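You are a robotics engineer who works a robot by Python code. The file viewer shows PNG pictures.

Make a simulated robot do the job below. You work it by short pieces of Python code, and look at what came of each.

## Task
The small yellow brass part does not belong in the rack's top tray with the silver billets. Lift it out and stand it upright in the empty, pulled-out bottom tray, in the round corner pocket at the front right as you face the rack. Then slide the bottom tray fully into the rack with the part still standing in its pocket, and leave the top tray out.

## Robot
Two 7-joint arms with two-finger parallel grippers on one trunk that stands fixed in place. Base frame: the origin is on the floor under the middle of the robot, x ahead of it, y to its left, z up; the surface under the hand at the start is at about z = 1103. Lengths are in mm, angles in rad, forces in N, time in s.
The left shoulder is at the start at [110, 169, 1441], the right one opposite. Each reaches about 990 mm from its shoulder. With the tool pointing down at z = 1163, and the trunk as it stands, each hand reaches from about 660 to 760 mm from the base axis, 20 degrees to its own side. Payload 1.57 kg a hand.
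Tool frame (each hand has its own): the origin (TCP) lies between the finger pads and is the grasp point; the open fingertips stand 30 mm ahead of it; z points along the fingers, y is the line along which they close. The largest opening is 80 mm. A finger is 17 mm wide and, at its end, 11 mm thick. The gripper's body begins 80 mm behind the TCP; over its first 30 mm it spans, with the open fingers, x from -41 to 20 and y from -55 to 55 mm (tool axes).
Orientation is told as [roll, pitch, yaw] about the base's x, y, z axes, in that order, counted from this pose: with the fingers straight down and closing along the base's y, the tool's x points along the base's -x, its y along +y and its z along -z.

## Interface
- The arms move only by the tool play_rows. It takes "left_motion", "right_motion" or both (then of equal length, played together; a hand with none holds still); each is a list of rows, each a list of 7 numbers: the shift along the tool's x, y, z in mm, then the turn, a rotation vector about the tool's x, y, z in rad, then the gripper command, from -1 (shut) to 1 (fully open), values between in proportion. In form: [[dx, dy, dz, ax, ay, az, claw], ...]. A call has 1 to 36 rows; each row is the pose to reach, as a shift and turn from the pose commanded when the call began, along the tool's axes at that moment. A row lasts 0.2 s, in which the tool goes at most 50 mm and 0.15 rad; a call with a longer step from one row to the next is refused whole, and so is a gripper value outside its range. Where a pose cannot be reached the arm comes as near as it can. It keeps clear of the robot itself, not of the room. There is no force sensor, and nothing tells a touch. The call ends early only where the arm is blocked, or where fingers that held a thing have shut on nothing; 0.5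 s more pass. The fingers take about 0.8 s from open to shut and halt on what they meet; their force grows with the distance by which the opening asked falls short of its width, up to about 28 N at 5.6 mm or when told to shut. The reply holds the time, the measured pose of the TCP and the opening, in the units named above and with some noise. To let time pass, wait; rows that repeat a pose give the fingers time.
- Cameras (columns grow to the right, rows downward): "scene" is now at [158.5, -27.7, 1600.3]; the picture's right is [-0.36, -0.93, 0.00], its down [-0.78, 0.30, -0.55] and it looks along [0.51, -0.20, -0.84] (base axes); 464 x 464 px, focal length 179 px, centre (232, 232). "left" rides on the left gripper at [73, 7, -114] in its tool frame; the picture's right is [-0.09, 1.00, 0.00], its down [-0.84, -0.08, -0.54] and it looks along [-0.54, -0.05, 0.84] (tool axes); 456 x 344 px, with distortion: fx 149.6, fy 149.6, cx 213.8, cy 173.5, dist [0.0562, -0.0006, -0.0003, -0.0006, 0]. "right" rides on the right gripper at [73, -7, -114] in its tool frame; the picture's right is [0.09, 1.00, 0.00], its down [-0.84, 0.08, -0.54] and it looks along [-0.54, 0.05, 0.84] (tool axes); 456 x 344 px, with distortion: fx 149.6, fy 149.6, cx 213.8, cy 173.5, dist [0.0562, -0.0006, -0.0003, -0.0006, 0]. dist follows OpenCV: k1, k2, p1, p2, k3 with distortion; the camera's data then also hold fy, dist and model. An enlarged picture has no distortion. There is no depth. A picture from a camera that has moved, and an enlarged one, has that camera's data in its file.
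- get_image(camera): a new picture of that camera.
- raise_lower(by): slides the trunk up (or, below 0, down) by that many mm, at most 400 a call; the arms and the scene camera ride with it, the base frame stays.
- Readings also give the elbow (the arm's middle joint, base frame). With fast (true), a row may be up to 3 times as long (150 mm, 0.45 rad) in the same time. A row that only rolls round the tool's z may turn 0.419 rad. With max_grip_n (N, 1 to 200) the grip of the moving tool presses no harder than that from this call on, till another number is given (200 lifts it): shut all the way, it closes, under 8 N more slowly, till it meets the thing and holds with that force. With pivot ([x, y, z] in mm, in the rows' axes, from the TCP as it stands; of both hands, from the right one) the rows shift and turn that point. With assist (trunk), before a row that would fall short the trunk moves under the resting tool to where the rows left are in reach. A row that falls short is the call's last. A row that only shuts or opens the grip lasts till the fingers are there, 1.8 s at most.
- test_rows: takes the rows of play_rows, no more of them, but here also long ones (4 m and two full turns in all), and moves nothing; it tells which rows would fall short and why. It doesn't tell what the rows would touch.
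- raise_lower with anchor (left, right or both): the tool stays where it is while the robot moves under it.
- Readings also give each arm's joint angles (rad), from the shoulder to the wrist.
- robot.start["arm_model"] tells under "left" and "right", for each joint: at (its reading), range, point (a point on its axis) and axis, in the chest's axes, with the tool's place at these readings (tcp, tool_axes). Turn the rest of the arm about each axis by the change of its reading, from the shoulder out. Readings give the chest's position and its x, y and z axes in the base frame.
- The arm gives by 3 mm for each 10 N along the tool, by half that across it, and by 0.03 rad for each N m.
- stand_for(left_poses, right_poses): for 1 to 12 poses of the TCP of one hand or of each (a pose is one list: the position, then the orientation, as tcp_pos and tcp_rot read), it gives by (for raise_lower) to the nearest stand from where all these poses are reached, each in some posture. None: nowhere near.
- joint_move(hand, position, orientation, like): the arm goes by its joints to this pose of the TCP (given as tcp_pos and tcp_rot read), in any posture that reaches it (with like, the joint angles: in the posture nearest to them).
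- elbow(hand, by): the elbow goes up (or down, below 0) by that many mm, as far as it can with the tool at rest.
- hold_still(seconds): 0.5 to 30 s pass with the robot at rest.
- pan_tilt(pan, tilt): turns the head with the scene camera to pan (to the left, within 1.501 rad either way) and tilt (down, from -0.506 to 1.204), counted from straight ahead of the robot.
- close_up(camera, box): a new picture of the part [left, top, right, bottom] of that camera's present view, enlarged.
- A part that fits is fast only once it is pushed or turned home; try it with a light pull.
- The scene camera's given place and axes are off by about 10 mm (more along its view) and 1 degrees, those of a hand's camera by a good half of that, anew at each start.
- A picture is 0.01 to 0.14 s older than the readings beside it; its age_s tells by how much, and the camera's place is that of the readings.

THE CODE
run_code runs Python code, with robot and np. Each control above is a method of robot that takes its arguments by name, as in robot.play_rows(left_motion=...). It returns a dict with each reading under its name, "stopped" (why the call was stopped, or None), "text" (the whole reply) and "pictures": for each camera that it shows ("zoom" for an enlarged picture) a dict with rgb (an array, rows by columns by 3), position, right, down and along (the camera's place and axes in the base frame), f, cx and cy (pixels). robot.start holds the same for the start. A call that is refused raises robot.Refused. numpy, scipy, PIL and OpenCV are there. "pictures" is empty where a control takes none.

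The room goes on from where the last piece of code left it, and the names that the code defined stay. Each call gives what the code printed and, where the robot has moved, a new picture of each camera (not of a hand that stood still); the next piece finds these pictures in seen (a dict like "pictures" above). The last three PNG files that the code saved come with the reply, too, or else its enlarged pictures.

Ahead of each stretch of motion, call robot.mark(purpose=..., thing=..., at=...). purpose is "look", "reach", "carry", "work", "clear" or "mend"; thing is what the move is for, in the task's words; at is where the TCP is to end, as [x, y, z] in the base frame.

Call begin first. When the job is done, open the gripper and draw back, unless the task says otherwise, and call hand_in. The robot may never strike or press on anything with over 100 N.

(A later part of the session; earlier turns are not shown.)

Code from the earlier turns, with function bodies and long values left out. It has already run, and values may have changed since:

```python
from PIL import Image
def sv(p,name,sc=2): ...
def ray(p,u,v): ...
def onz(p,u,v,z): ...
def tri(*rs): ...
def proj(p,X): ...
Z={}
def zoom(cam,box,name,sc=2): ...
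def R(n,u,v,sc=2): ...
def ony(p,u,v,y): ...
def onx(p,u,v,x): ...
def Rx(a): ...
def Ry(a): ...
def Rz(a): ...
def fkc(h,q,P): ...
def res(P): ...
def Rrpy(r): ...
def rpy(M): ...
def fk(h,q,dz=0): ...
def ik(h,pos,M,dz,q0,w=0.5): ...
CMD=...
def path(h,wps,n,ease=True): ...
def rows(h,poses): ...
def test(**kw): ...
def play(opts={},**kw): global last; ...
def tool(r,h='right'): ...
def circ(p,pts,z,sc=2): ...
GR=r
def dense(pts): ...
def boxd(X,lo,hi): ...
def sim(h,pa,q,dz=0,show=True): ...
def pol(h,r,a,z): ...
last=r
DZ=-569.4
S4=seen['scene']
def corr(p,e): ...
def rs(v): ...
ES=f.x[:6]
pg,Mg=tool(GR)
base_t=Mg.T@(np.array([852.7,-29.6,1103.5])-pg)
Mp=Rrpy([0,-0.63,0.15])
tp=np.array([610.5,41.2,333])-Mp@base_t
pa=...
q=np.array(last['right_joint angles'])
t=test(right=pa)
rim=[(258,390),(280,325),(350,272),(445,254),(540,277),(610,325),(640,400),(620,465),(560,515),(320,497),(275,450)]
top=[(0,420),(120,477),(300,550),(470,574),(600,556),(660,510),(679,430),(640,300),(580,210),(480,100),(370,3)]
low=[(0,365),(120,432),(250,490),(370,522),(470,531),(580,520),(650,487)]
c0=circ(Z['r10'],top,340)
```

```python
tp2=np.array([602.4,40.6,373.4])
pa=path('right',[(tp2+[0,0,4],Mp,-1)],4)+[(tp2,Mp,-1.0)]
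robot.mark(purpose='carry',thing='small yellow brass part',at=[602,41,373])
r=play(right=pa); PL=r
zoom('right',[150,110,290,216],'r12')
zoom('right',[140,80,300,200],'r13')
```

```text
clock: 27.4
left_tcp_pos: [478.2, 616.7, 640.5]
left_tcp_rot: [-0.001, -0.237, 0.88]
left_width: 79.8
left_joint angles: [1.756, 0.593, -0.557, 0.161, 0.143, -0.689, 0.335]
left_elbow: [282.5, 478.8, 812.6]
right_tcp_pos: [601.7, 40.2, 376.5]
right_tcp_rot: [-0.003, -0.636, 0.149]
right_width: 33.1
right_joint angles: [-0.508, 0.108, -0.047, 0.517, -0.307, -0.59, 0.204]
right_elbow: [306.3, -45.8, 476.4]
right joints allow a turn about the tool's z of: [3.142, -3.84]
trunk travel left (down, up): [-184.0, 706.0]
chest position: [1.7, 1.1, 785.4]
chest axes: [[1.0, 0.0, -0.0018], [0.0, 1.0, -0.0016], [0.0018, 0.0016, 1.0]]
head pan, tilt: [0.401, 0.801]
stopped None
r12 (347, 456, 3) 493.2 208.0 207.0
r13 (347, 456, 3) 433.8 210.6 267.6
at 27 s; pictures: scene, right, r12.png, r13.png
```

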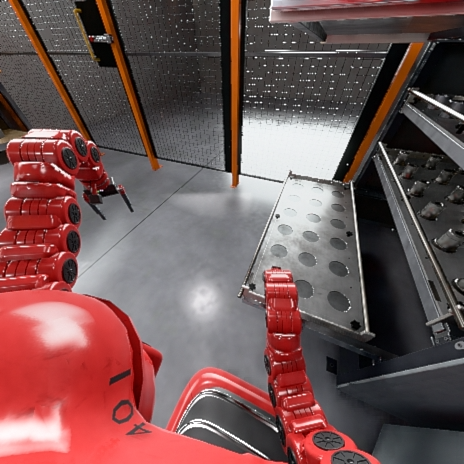

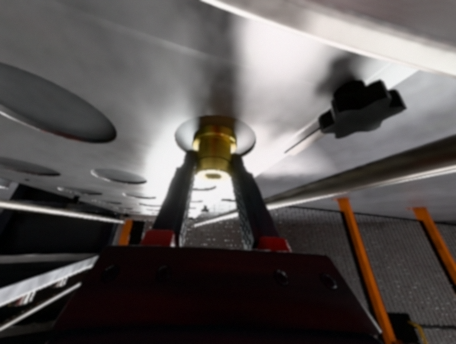

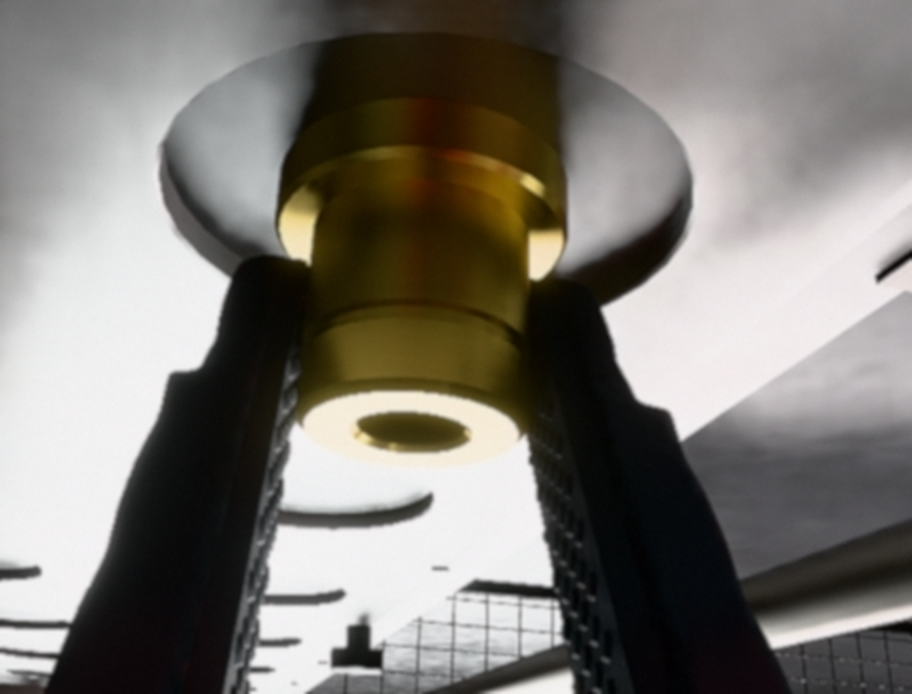

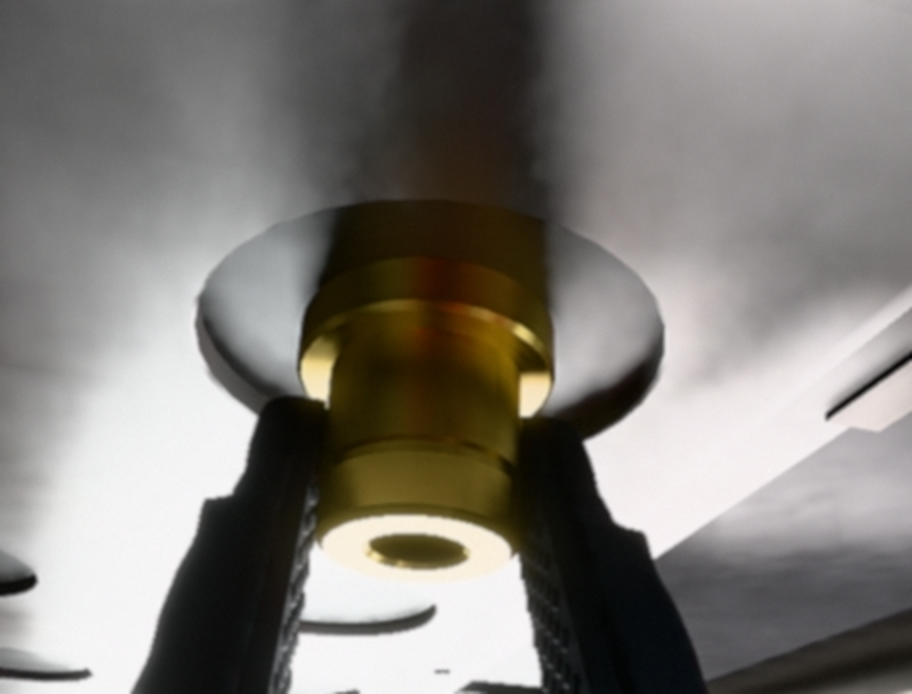

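```python
RB=8.5
def pushpose(yb,yaw,x=578,pitch=-0.69,zb=388.5):
    M=Rrpy([0,pitch,yaw]); a=M[1:,2]/np.linalg.norm(M[1:,2]); n=np.array([a[1],-a[0]])
    ext=abs(M[1:,1]@n)*11+abs(M[1:,0]@n)*8.5+RB
    yz=np.array([yb,zb])-5*a-ext*n
    return np.r_[x,yz],M,-1.0
print('bar',[onz(Z['r13'],u/2,v/2,388.5) for u,v in ((690,610),(905,535))])
pre=pushpose(133+22,-0.5); print(pre[0],pushpose(133,-0.5)[0],pushpose(-344,-0.75)[0])
keep=list(CMD['right']); CMD['right'][2]=0.45
go=path('right',[([592,41,422],[0,-0.63,0.13],0.45),([584,85,450],[0,-0.65,-0.08],0.1),([579,160,446],[0,-0.68,-0.38],-0.8),(pre[0]+[0,1,32],[0,-0.69,-0.48],-1),pre],14)
q=np.array(last['right_joint angles']); A=sim('right',go,q,DZ)
def pushpath(y0,y1,n):
    u=np.arange(1,n+1)/n; uu=np.linspace(0,1,401); v=np.minimum(1,np.minimum(uu,1-uu)/0.3)+0.08; c=np.r_[0,np.cumsum((v[1:]+v[:-1])/2)]; u=np.interp(u,uu,c/c[-1])
    return [pushpose(y,np.interp(y,[-300,133],[-0.75,-0.5])) for y in y0+(y1-y0)*u]
pp=pushpath(155,-350,20); print(); B=sim('right',pp,A[-1][0],DZ)
test(right=go+pp); CMD['right']=keep
```

```text
bar [array([586.552,  76.675, 388.5  ]), array([552.057,  83.182, 388.5  ])]
[578.    177.659 384.912] [578.    155.659 384.912] [ 578.   -322.32  382.04]
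[601.  41. 378.] [-0.51  0.11 -0.05  0.52 -0.31 -0.6   0.2 ] e 0.0 top 371 topxy 0 cab 297
[599.  41. 391.] [-0.52  0.11 -0.05  0.53 -0.32 -0.62  0.19] e 0.0 top 371 topxy 0 cab 298
[595.  41. 409.] [-0.54  0.12 -0.05  0.55 -0.34 -0.64  0.18] e 0.0 top 371 topxy 0 cab 300
[591.  42. 426.] [-0.56  0.13 -0.04  0.56 -0.38 -0.66  0.19] e 0.0 top 371 topxy 0 cab 303
[587.  59. 442.] [-0.65  0.15 -0.03  0.55 -0.47 -0.68  0.28] e 0.0 top 371 topxy 0 cab 308
[584.  83. 450.] [-0.75  0.17 -0.03  0.52 -0.58 -0.68  0.42] e 0.0 top 371 topxy 0 cab 314
[582. 105. 450.] [-0.82  0.19 -0.02  0.49 -0.65 -0.68  0.56] e 0.0 top 371 topxy 0 cab 318
[581. 129. 449.] [-0.88  0.22 -0.02  0.44 -0.7  -0.67  0.71] e 0.0 top 371 topxy 0 cab 322
[579. 151. 447.] [-0.93  0.25 -0.01  0.4  -0.74 -0.66  0.86] e 0.0 top 371 topxy 19 cab 324
[579. 168. 441.] [-0.96  0.27 -0.01  0.35 -0.76 -0.65  1.  ] e 0.0 top 371 topxy 41 cab 325
[578. 179. 418.] [-0.97  0.29 -0.01  0.31 -0.75 -0.63  1.14] e 0.0 top 371 topxy 56 cab 325
[578. 179. 401.] [-0.97  0.29 -0.01  0.29 -0.74 -0.62  1.2 ] e 0.0 top 371 topxy 57 cab 325
[578. 178. 390.] [-0.96  0.29 -0.01  0.28 -0.74 -0.61  1.23] e 0.0 top 371 topxy 57 cab 325
[578. 178. 385.] [-0.96  0.28 -0.01  0.28 -0.73 -0.61  1.23] e 0.0 top 371 topxy 56 cab 325

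[578. 172. 385.] [-0.96  0.28 -0.01  0.29 -0.74 -0.61  1.22] e 0.0 top 371 topxy 51 cab 325
[578. 162. 385.] [-0.95  0.27 -0.01  0.31 -0.74 -0.62  1.19] e 0.0 top 371 topxy 40 cab 324
[578. 146. 385.] [-0.94  0.25 -0.01  0.33 -0.74 -0.63  1.15] e 0.0 top 371 topxy 25 cab 324
[578. 124. 385.] [-0.92  0.23 -0.01  0.36 -0.75 -0.64  1.11] e 0.0 top 371 topxy 4 cab 323
[578.  97. 384.] [-0.89  0.21 -0.01  0.39 -0.76 -0.65  1.06] e 0.0 top 371 topxy 0 cab 322
[578.  65. 384.] [-0.85  0.18 -0.01  0.42 -0.76 -0.66  1.01] e 0.0 top 371 topxy 0 cab 320
[578.  30. 384.] [-0.8   0.16 -0.    0.45 -0.76 -0.66  0.95] e 0.0 top 371 topxy 0 cab 317
[578.  -5. 384.] [-0.75  0.14  0.    0.48 -0.75 -0.67  0.9 ] e 0.0 top 371 topxy 0 cab 312
[578. -40. 383.] [-0.68  0.12  0.    0.5  -0.74 -0.67  0.85] e 0.0 top 371 topxy 0 cab 305
[578. -75. 383.] [-0.61  0.1   0.01  0.52 -0.72 -0.67  0.8 ] e 0.0 top 371 topxy 0 cab 296
[ 578. -110.  383.] [-0.54  0.09  0.01  0.54 -0.69 -0.67  0.75] e 0.0 top 371 topxy 0 cab 267
[ 578. -145.  383.] [-0.45  0.08  0.01  0.55 -0.66 -0.67  0.7 ] e 0.0 top 371 topxy 0 cab 233
[ 578. -180.  383.] [-0.36  0.07  0.01  0.56 -0.62 -0.66  0.66] e 0.0 top 371 topxy 0 cab 199
[ 578. -215.  382.] [-0.26  0.06  0.01  0.57 -0.58 -0.65  0.61] e 0.0 top 371 topxy 0 cab 165
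[ 578. -248.  382.] [-0.17  0.06  0.01  0.57 -0.54 -0.65  0.57] e 0.0 top 371 topxy 0 cab 134
[ 578. -275.  382.] [-0.09  0.06  0.01  0.57 -0.5  -0.64  0.53] e 0.0 top 371 topxy 0 cab 108
[ 578. -296.  382.] [-0.02  0.06  0.01  0.57 -0.46 -0.63  0.5 ] e 0.0 top 371 topxy 0 cab 86
[ 578. -312.  382.] [ 0.03  0.06  0.01  0.57 -0.43 -0.63  0.47] e 0.0 top 371 topxy 0 cab 70
[ 578. -323.  382.] [ 0.07  0.06  0.01  0.57 -0.41 -0.62  0.45] e 0.0 top 371 topxy 0 cab 60
[ 578. -328.  382.] [ 0.08  0.06  0.01  0.57 -0.39 -0.62  0.44] e 0.0 top 371 topxy 0 cab 54
every row is in reach
at 27 s; pictures: scene
```

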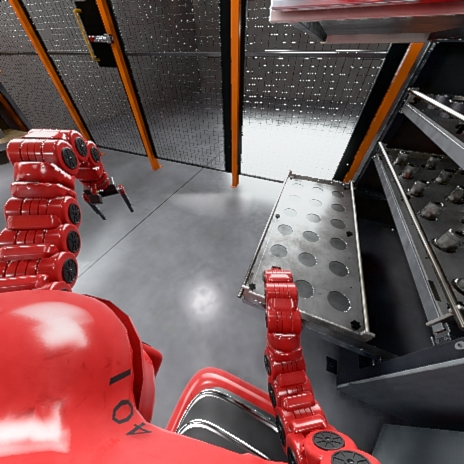

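```python
from PIL import ImageDraw
def overlay(p,lines,name,sc=2.3):
    im=Image.fromarray(np.asarray(p['rgb']).astype(np.uint8)); im=im.resize((int(im.width*sc),int(im.height*sc)),Image.LANCZOS); d=ImageDraw.Draw(im)
    for a,b,c in lines:
        for X in np.linspace(a,b,25):
            u,v=proj(p,X)*sc; d.ellipse([u-2,v-2,u+2,v+2],fill=c)
    im.save(name)
p=robot.close_up(camera='right',box=[240,70,456,233])['pictures']['zoom']; Z['r14']=p
overlay(p,[([500,133,388.5],[900,133,388.5],'red'),([500,135.5,396.5],[900,135.5,396.5],'lime'),([500,130.5,380.5],[900,130.5,380.5],'cyan')],'r14.png',2)
```

```text
at 27 s; pictures: r14.png
```

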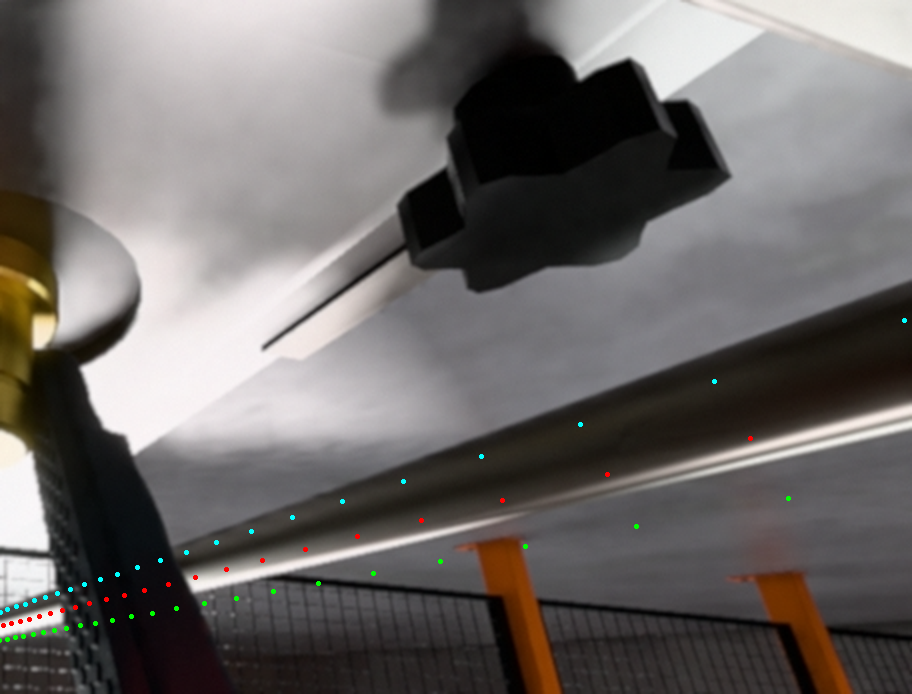

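```python
pushpose.__defaults__=(580,-0.69,385.0)
pre=pushpose(133+20,-0.5)
robot.mark(purpose='clear',thing='small yellow brass part',at=[602,41,375])
r=play(right=[(tp2+[0,0,2],Mp,0.45)])
zoom('right',[140,80,300,200],'r15')
go=path('right',[([592,41,424],[0,-0.63,0.13],0.45),([585,85,450],[0,-0.66,-0.08],0.1),([581,160,444],[0,-0.68,-0.38],-0.8),(pre[0]+[0,2,32],[0,-0.69,-0.48],-1),pre],12)
if r['right_width']>50:
    robot.mark(purpose='reach',thing='handle of the bottom tray',at=[float(a) for a in pre[0]])
    r=play(right=go)
    zoom('scene',[215,235,305,325],'s13')
```

```text
clock: 28.3
left_tcp_pos: [478.4, 616.6, 640.1]
left_tcp_rot: [0.001, -0.237, 0.88]
left_width: 79.8
left_joint angles: [1.756, 0.593, -0.557, 0.161, 0.143, -0.689, 0.335]
left_elbow: [287.8, 481.1, 810.3]
right_tcp_pos: [601.6, 40.9, 375.2]
right_tcp_rot: [-0.005, -0.627, 0.15]
right_width: 58.2
right_joint angles: [-0.508, 0.108, -0.047, 0.517, -0.309, -0.592, 0.204]
right_elbow: [301.3, -43.4, 474.3]
right joints allow a turn about the tool's z of: [3.142, -3.84]
trunk travel left (down, up): [-184.0, 706.0]
chest position: [1.9, 1.1, 785.2]
chest axes: [[1.0, 0.0, -0.0021], [0.0, 1.0, -0.0016], [0.0021, 0.0016, 1.0]]
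head pan, tilt: [0.401, 0.801]
stopped None
r15 (347, 456, 3) 433.8 210.6 267.6
clock: 31.1
left_tcp_pos: [478.4, 616.6, 640.2]
left_tcp_rot: [0.001, -0.237, 0.88]
left_width: 79.8
left_joint angles: [1.752, 0.592, -0.555, 0.162, 0.141, -0.691, 0.335]
left_elbow: [287.8, 481.1, 810.3]
right_tcp_pos: [580.1, 174.8, 381.8]
right_tcp_rot: [-0.001, -0.697, -0.499]
right_width: 0.0
right_joint angles: [-0.712, 0.284, -0.204, 0.258, -0.981, -0.583, 1.239]
right_elbow: [300.8, 115.8, 549.5]
right joints allow a turn about the tool's z of: [1.745, -5.061]
trunk travel left (down, up): [-184.0, 706.0]
chest position: [1.6, 1.3, 784.1]
chest axes: [[1.0, 0.0, -0.0022], [0.0, 1.0, -0.0021], [0.0022, 0.0021, 1.0]]
head pan, tilt: [0.401, 0.801]
stopped None
s13 (464, 464, 3) 922.1 87.6 -15.5
at 31 s; pictures: scene, right, r15.png, s13.png
```

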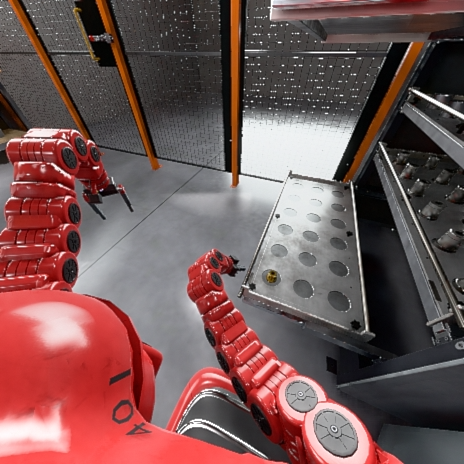

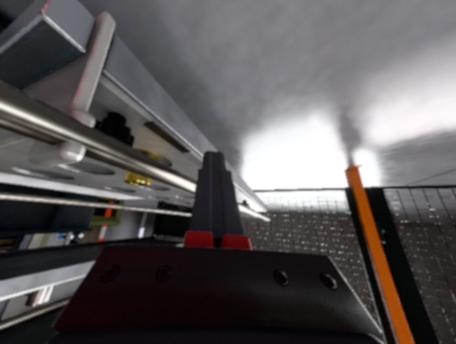

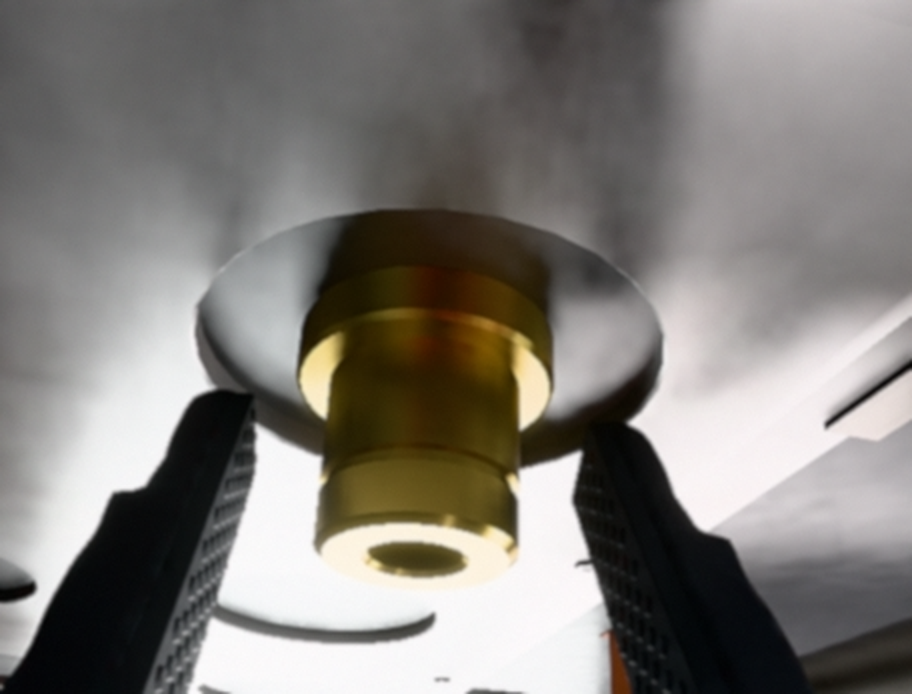

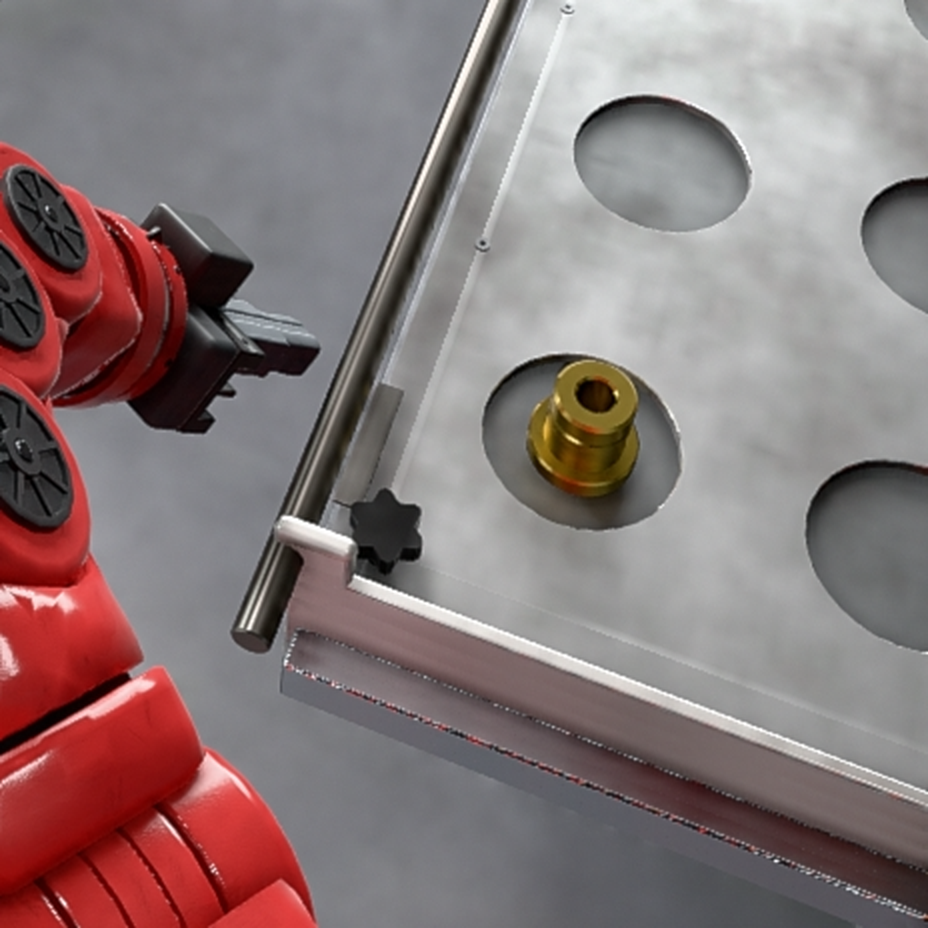

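```python
def pushpath(y0,y1,n,ra=0.45,rb=0.3):
    u=np.arange(1,n+1)/n; uu=np.linspace(0,1,401); v=np.minimum(1,np.minimum((uu/ra)**1.5,(1-uu)/rb))+0.15; c=np.r_[0,np.cumsum((v[1:]+v[:-1])/2)]; u=np.interp(u,uu,c/c[-1])
    return [pushpose(y,np.interp(y,[-300,133],[-0.75,-0.5])) for y in y0+(y1-y0)*u]
pp=pushpath(153,-300,28); print(np.diff([p[0][1] for p in pp]).round())
t=test(right=pp)
if t['text'].startswith('every row'):
    robot.mark(purpose='work',thing='bottom tray',at=[float(a) for a in pp[-1][0]])
    r=play(right=pp); print(pp[-1][0])
    zoom('scene',[300,130,464,380],'s14')
    zoom('right',[0,0,280,260],'r16')
```

```text
[ -4.  -5.  -7.  -8. -10. -12. -14. -16. -18. -20. -23. -25. -26. -26.
 -26. -26. -26. -26. -25. -23. -21. -18. -15. -13. -10.  -7.  -5.]
every row is in reach
clock: 37.2
left_tcp_pos: [478.7, 616.8, 640.2]
left_tcp_rot: [0.001, -0.237, 0.88]
left_width: 79.8
left_joint angles: [1.749, 0.592, -0.553, 0.162, 0.141, -0.691, 0.333]
left_elbow: [286.5, 480.7, 809.4]
right_tcp_pos: [582.1, -277.8, 377.2]
right_tcp_rot: [-0.002, -0.69, -0.742]
right_width: 0.0
right_joint angles: [-0.021, 0.072, -0.171, 0.55, -0.789, -0.576, 0.333]
right_elbow: [309.6, -111.8, 468.7]
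right joints allow a turn about the tool's z of: [2.793, -4.363]
trunk travel left (down, up): [-184.0, 706.0]
chest position: [2.0, 1.7, 782.5]
chest axes: [[1.0, -0.0001, -0.0026], [0.0001, 1.0, -0.0013], [0.0026, 0.0013, 1.0]]
head pan, tilt: [0.401, 0.801]
stopped None
[ 580.   -278.32  378.54]
s14 (464, 464, 3) 332.0 33.4 189.3
r16 (347, 456, 3) 211.1 309.6 227.8
at 37 s; pictures: scene, right, s14.png, r16.png
```

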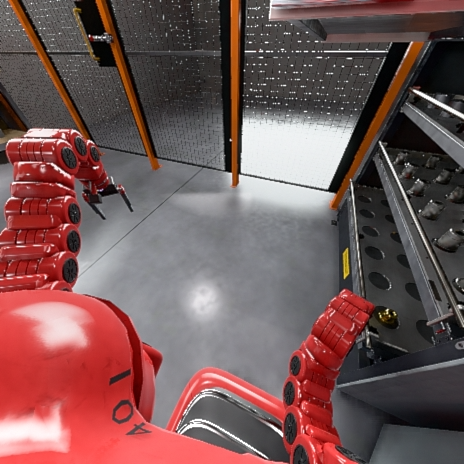

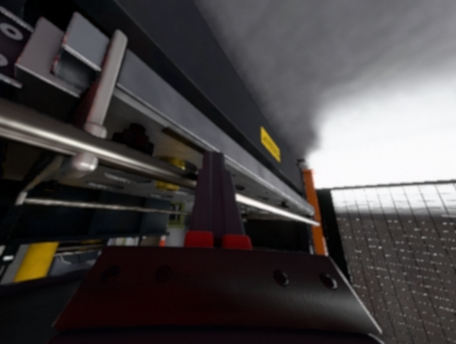

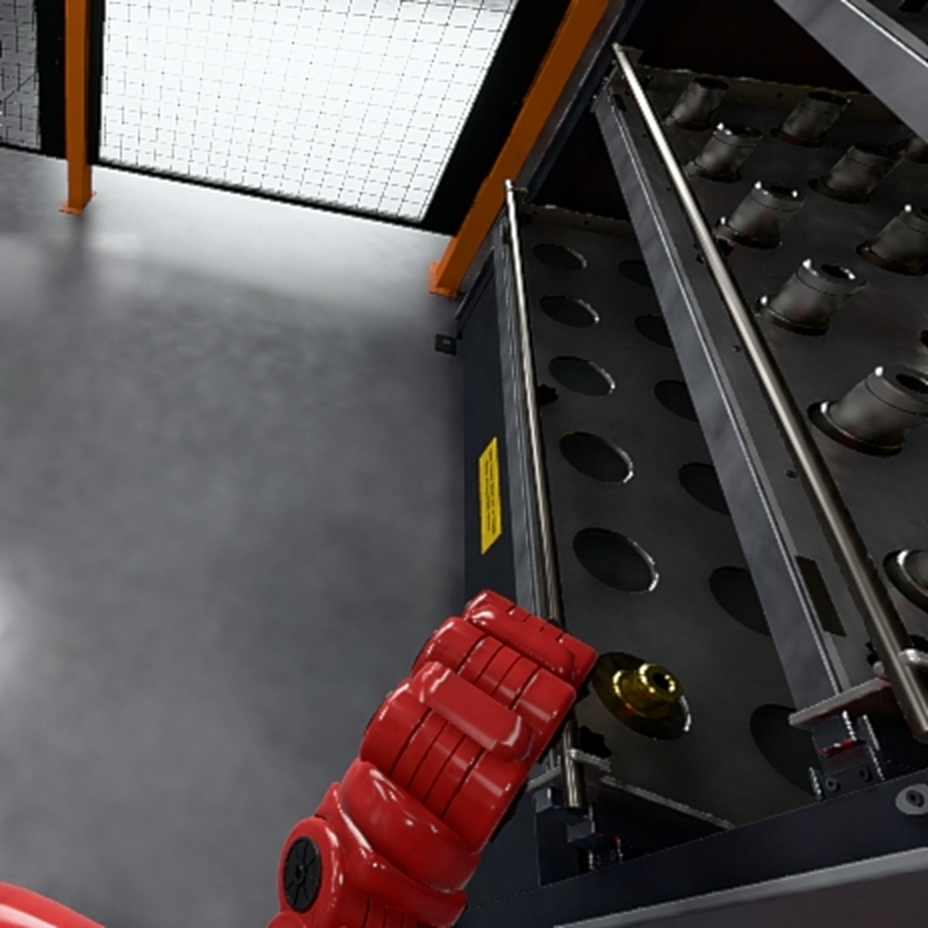

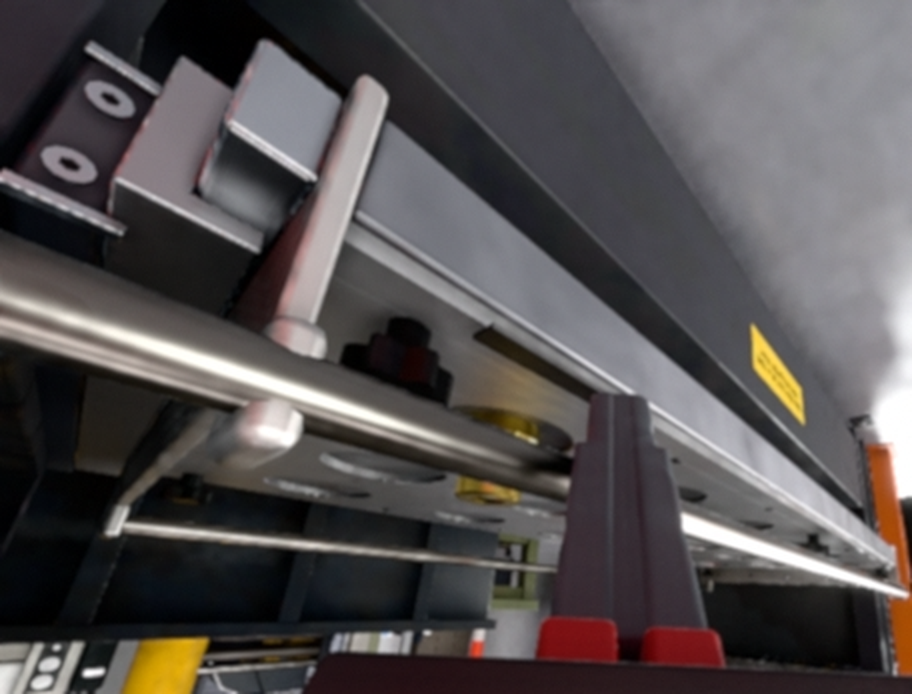

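```python
zoom('scene',[355,300,464,380],'s15')
c=corr(Z['s14'],ES)
print(onx(c,577/2,807/2,455),onx(c,923/2,737/2,455)); print(onx(c,527/2,787/2,497),onx(c,790/2,720/2,497))
print([onz(c,u/2,v/2,388) for u,v in ((552,600),(530,400),(509,185))]); print([onz(c,u/2,v/2,642) for u,v in ((835,500),(735,300),(617,47))])
c13=corr(Z['s13'],ES); print('open',onx(c13,250/2,638/2,455))
q=np.array(last['right_joint angles']); print(fk('right',q,DZ)[2][-6:])
zoom('scene',[330,240,370,290],'s16')
```

```text
s15 (464, 464, 3) 761.4 -523.6 -227.7
[ 455.    -292.959  394.354] [ 455.    -340.373  639.368]
[ 497.    -300.381  299.783] [ 497.    -348.281  551.618]
[array([ 653.402, -293.997,  388.   ]), array([ 953.555, -293.071,  388.   ]), array([1554.929, -295.877,  388.   ])]
[array([ 621.751, -349.856,  642.   ]), array([ 858.862, -345.356,  642.   ]), array([1556.975, -344.843,  642.   ])]
open [455.    132.801 390.534]
[[ 252.078 -111.127  455.091]
 [ 307.226 -111.497  471.58 ]
 [ 382.933 -132.052  551.766]
 [ 433.71  -155.482  565.333]
 [ 480.042 -184.237  546.955]
 [ 580.685 -276.901  381.091]]
s16 (464, 464, 3) 1659.8 -863.0 -74.2
at 37 s; pictures: s15.png, s16.png
```

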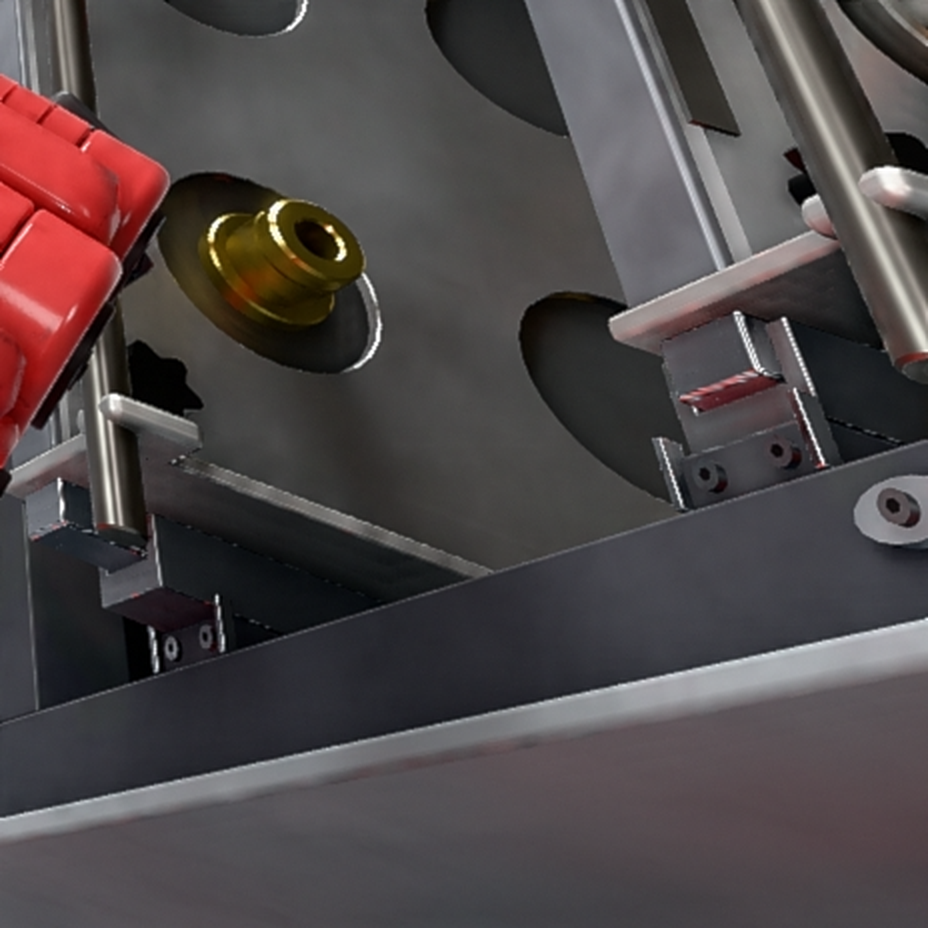

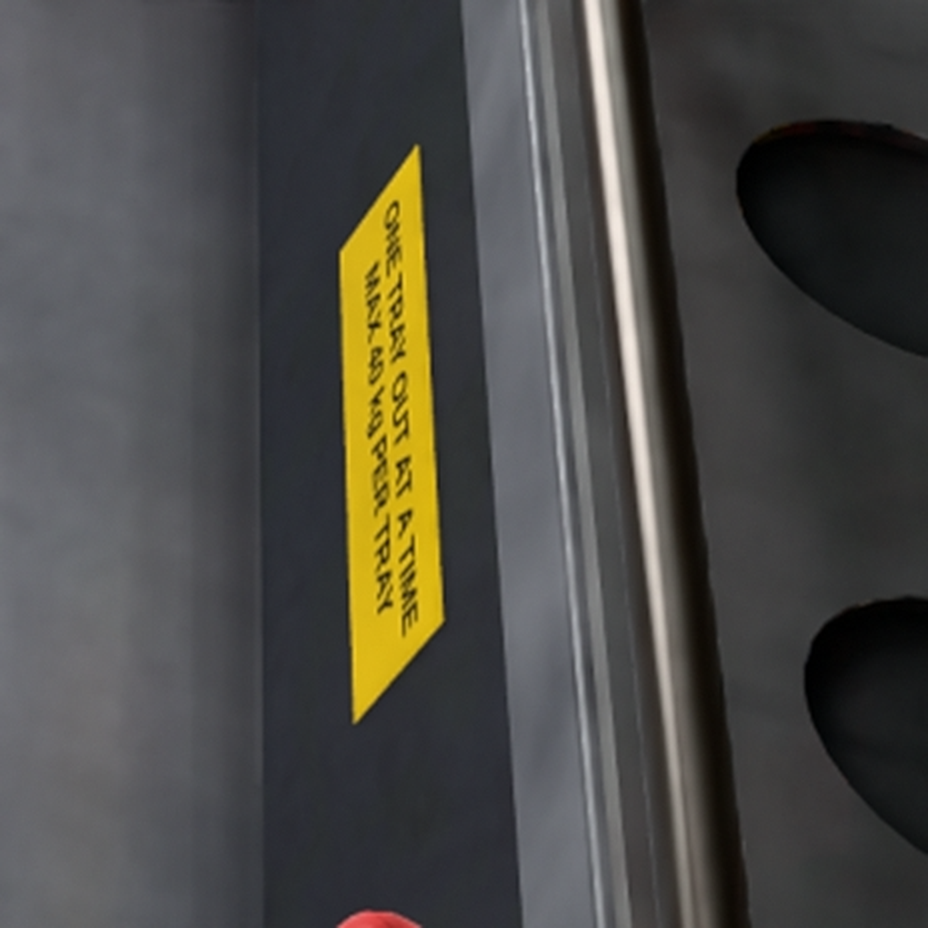

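```python
pp=[pushpose(y,-0.75) for y in (-305,-314,-324,-333,-340,-345,-349,-352)]
robot.mark(purpose='work',thing='bottom tray',at=[float(a) for a in pp[-1][0]])
r=play(right=pp); print(pp[-1][0])
zoom('scene',[300,130,464,380],'s17')
zoom('right',[0,0,280,260],'r17')
```

```text
clock: 39.0
left_tcp_pos: [478.3, 616.7, 640.4]
left_tcp_rot: [0.001, -0.237, 0.88]
left_width: 79.8
left_joint angles: [1.749, 0.592, -0.553, 0.164, 0.141, -0.693, 0.333]
left_elbow: [286.5, 480.7, 809.4]
right_tcp_pos: [580.9, -326.0, 378.4]
right_tcp_rot: [-0.002, -0.687, -0.742]
right_width: 0.0
right_joint angles: [0.131, 0.073, -0.162, 0.548, -0.679, -0.569, 0.239]
right_elbow: [314.8, -144.6, 468.1]
right joints allow a turn about the tool's z of: [2.967, -4.189]
trunk travel left (down, up): [-184.0, 706.0]
chest position: [1.8, 1.9, 782.5]
chest axes: [[1.0, 0.0002, -0.0025], [-0.0002, 1.0, -0.0016], [0.0025, 0.0016, 1.0]]
head pan, tilt: [0.401, 0.801]
stopped None
[ 580.   -330.32  378.54]
s17 (464, 464, 3) 332.0 33.4 189.3
r17 (347, 456, 3) 211.1 309.6 227.8
at 39 s; pictures: scene, right, s17.png, r17.png
```

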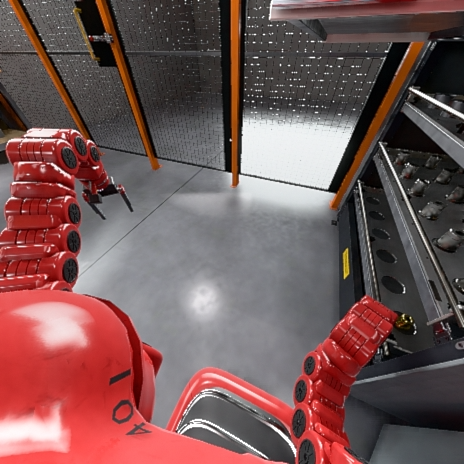

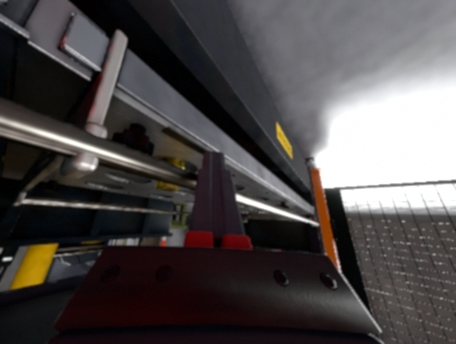

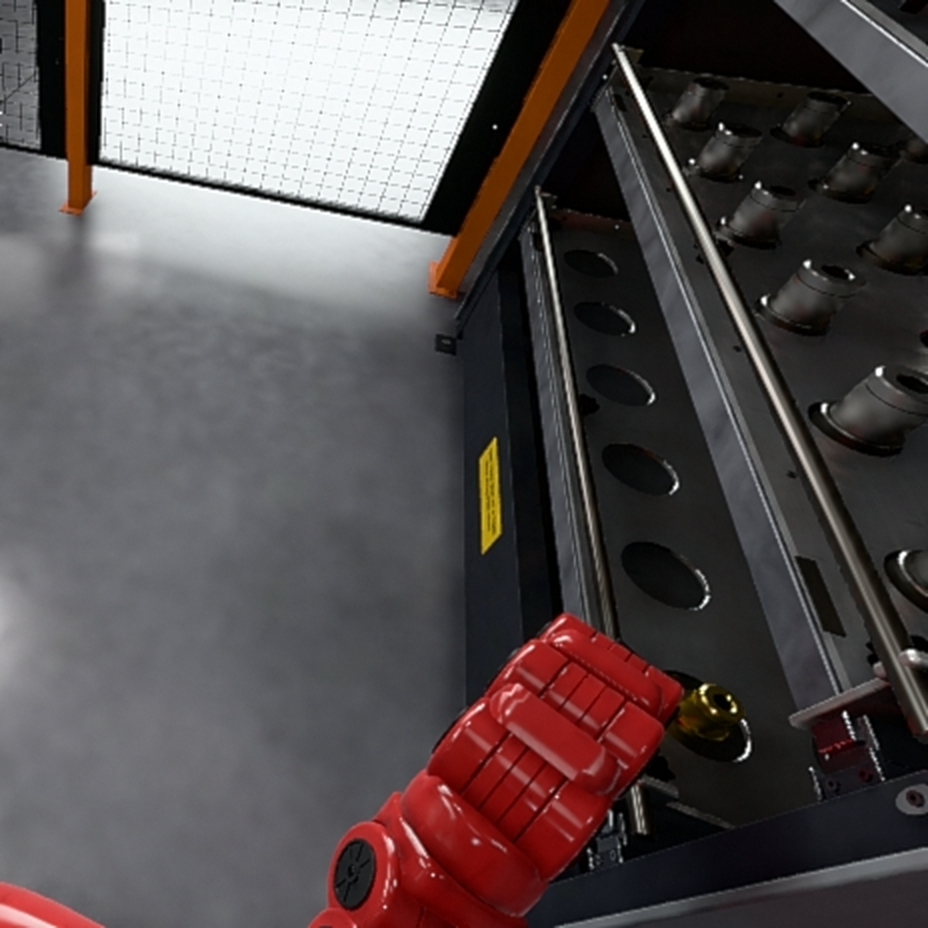

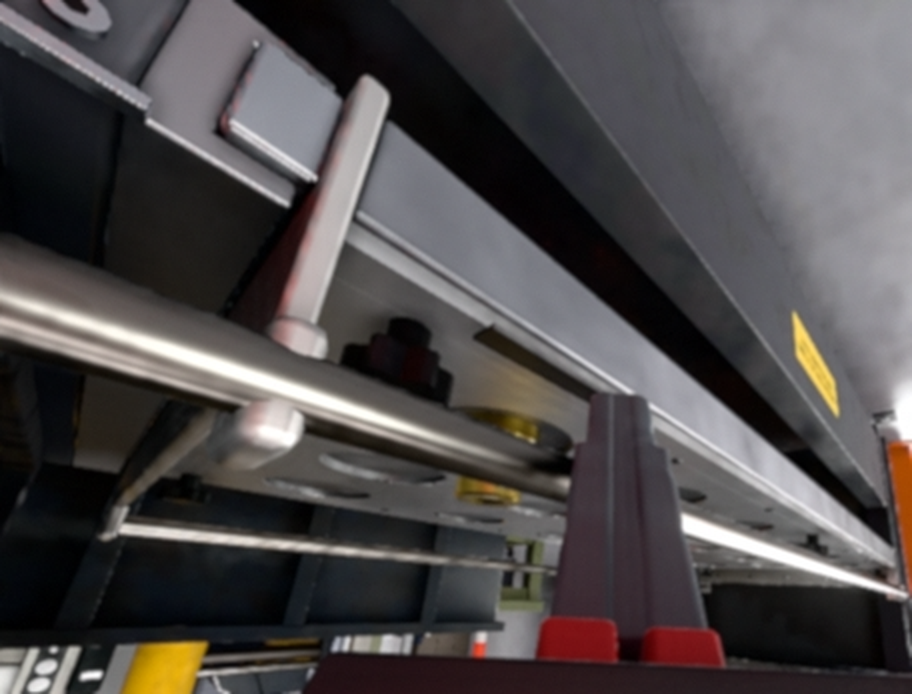

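```python
c=corr(Z['s17'],ES)
print(onx(c,642/2,833/2,455),onx(c,923/2,737/2,455))
print([onz(c,u/2,v/2,388) for u,v in ((605,600),(573,400),(538,190))]); print([onz(c,u/2,v/2,642) for u,v in ((835,500),(735,300),(617,47))])
zoom('scene',[365,295,464,375],'s18')
zoom('scene',[335,130,400,195],'s19')
```

```text
[ 455.    -339.735  393.185] [ 455.    -340.318  639.27 ]
[array([ 673.916, -343.93 ,  388.   ]), array([ 975.01 , -345.137,  388.   ]), array([1555.466, -345.031,  388.   ])]
[array([ 621.758, -349.691,  642.   ]), array([ 858.999, -345.158,  642.   ]), array([1557.697, -344.56 ,  642.   ])]
s18 (464, 464, 3) 838.3 -623.4 -250.7
s19 (464, 464, 3) 1276.7 -735.3 728.1
at 39 s; pictures: s18.png, s19.png
```

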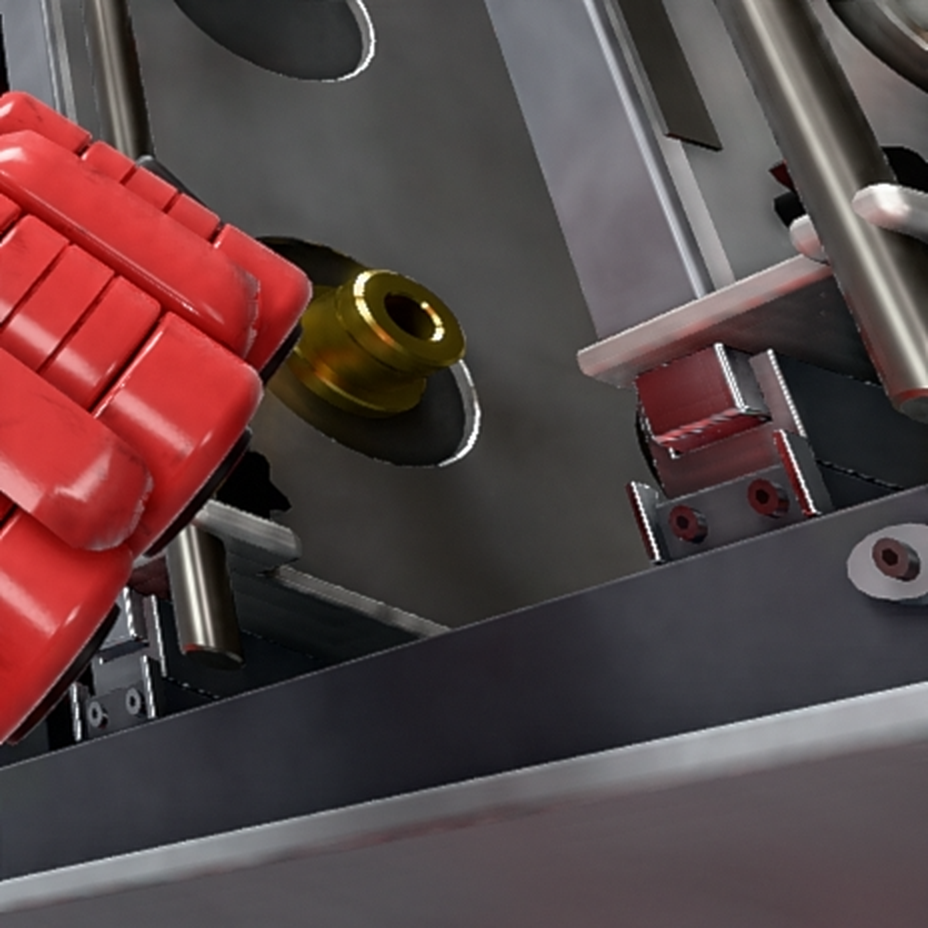

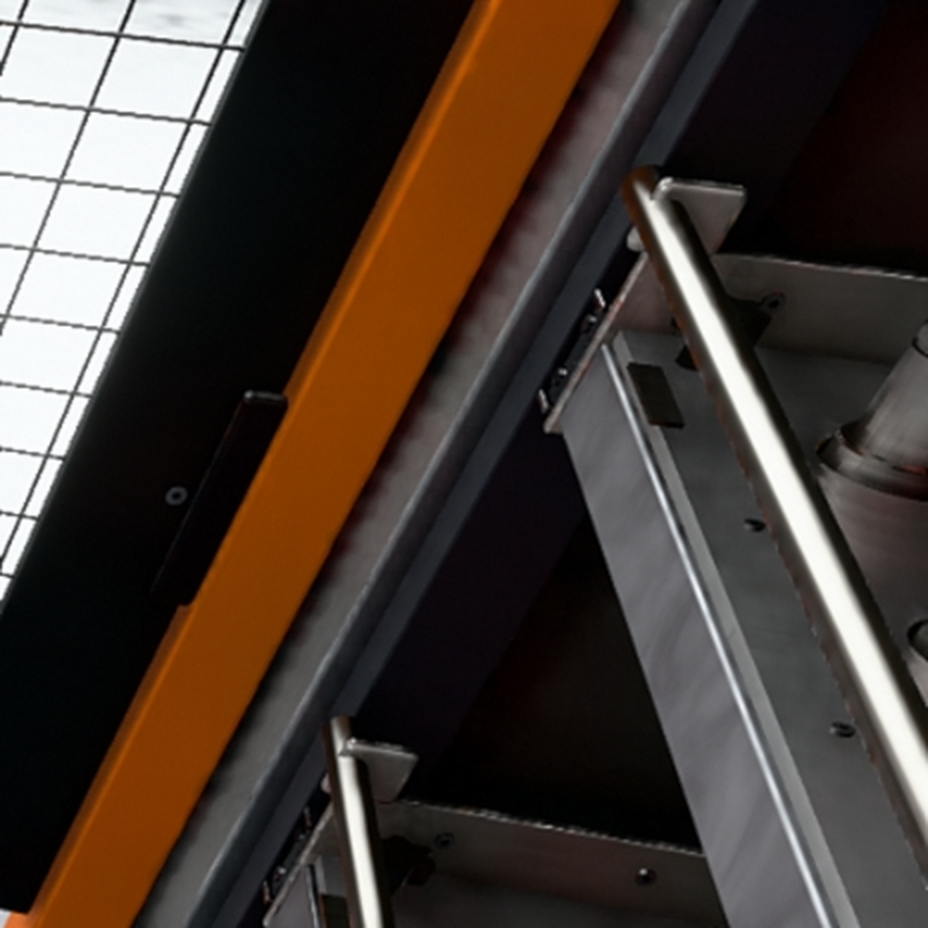

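```python
pa=path('right',[([578,-270,388],[0,-0.69,-0.70],-1),([576,-215,400],[0,-0.69,-0.62],0.6),([575,-160,410],[0,-0.69,-0.52],1)],8)
t=test(right=pa)
robot.mark(purpose='clear',thing='bottom tray',at=[575,-160,410])
r=play(right=pa)
zoom('scene',[300,130,464,380],'s20')
zoom('scene',[365,295,464,375],'s21')
print(np.abs(np.asarray(robot.get_image(camera='scene')['pictures']['scene']['rgb'],float)[:45,265:440]-np.asarray(S4['rgb'],float)[:45,265:440]).mean())
```

```text
every row is in reach
clock: 41.0
left_tcp_pos: [478.9, 616.7, 640.5]
left_tcp_rot: [0.001, -0.237, 0.88]
left_width: 79.8
left_joint angles: [1.749, 0.592, -0.553, 0.162, 0.14, -0.691, 0.333]
left_elbow: [284.9, 479.7, 810.1]
right_tcp_pos: [575.6, -159.7, 410.3]
right_tcp_rot: [-0.008, -0.69, -0.519]
right_width: 80.0
right_joint angles: [-0.297, 0.086, -0.305, 0.574, -1.075, -0.564, 0.169]
right_elbow: [279.3, -27.5, 500.8]
right joints allow a turn about the tool's z of: [2.967, -3.491]
trunk travel left (down, up): [-184.0, 706.0]
chest position: [1.6, 1.6, 785.3]
chest axes: [[1.0, 0.0, -0.0021], [0.0, 1.0, -0.0015], [0.0021, 0.0015, 1.0]]
head pan, tilt: [0.401, 0.801]
stopped None
s20 (464, 464, 3) 332.0 33.4 189.3
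s21 (464, 464, 3) 838.3 -623.4 -250.7
10.9930582010582
at 41 s; pictures: scene, right, s20.png, s21.png
```

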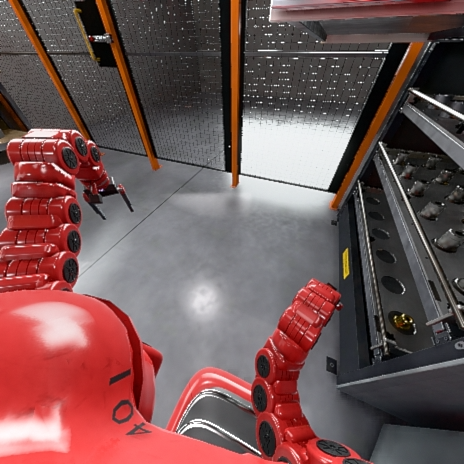

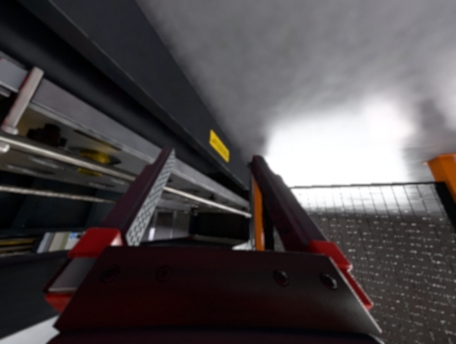

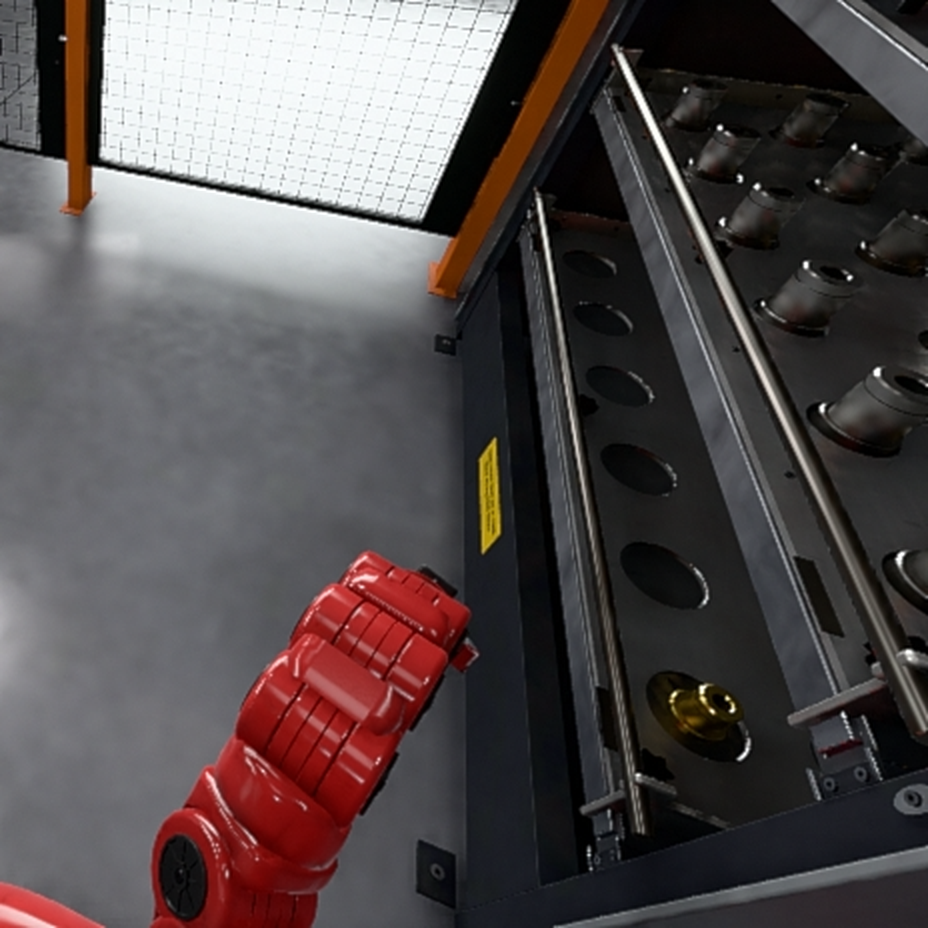

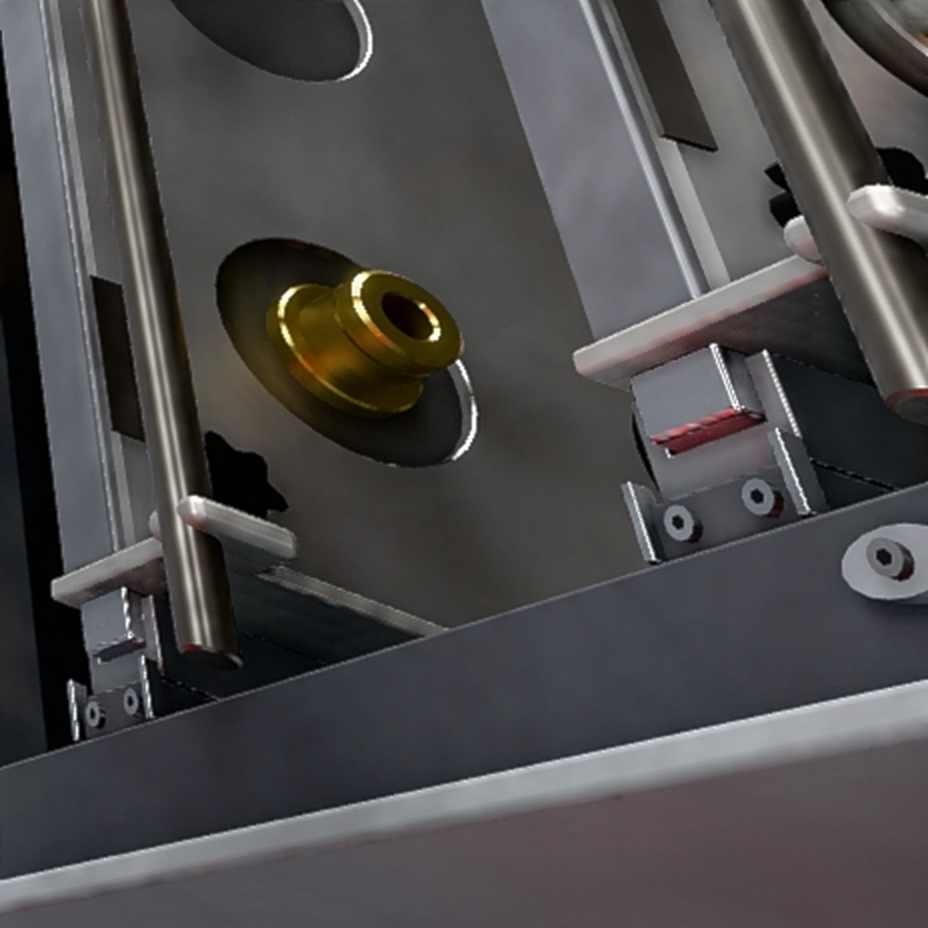

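Request:
hand_in()

```text
Handed in.
```

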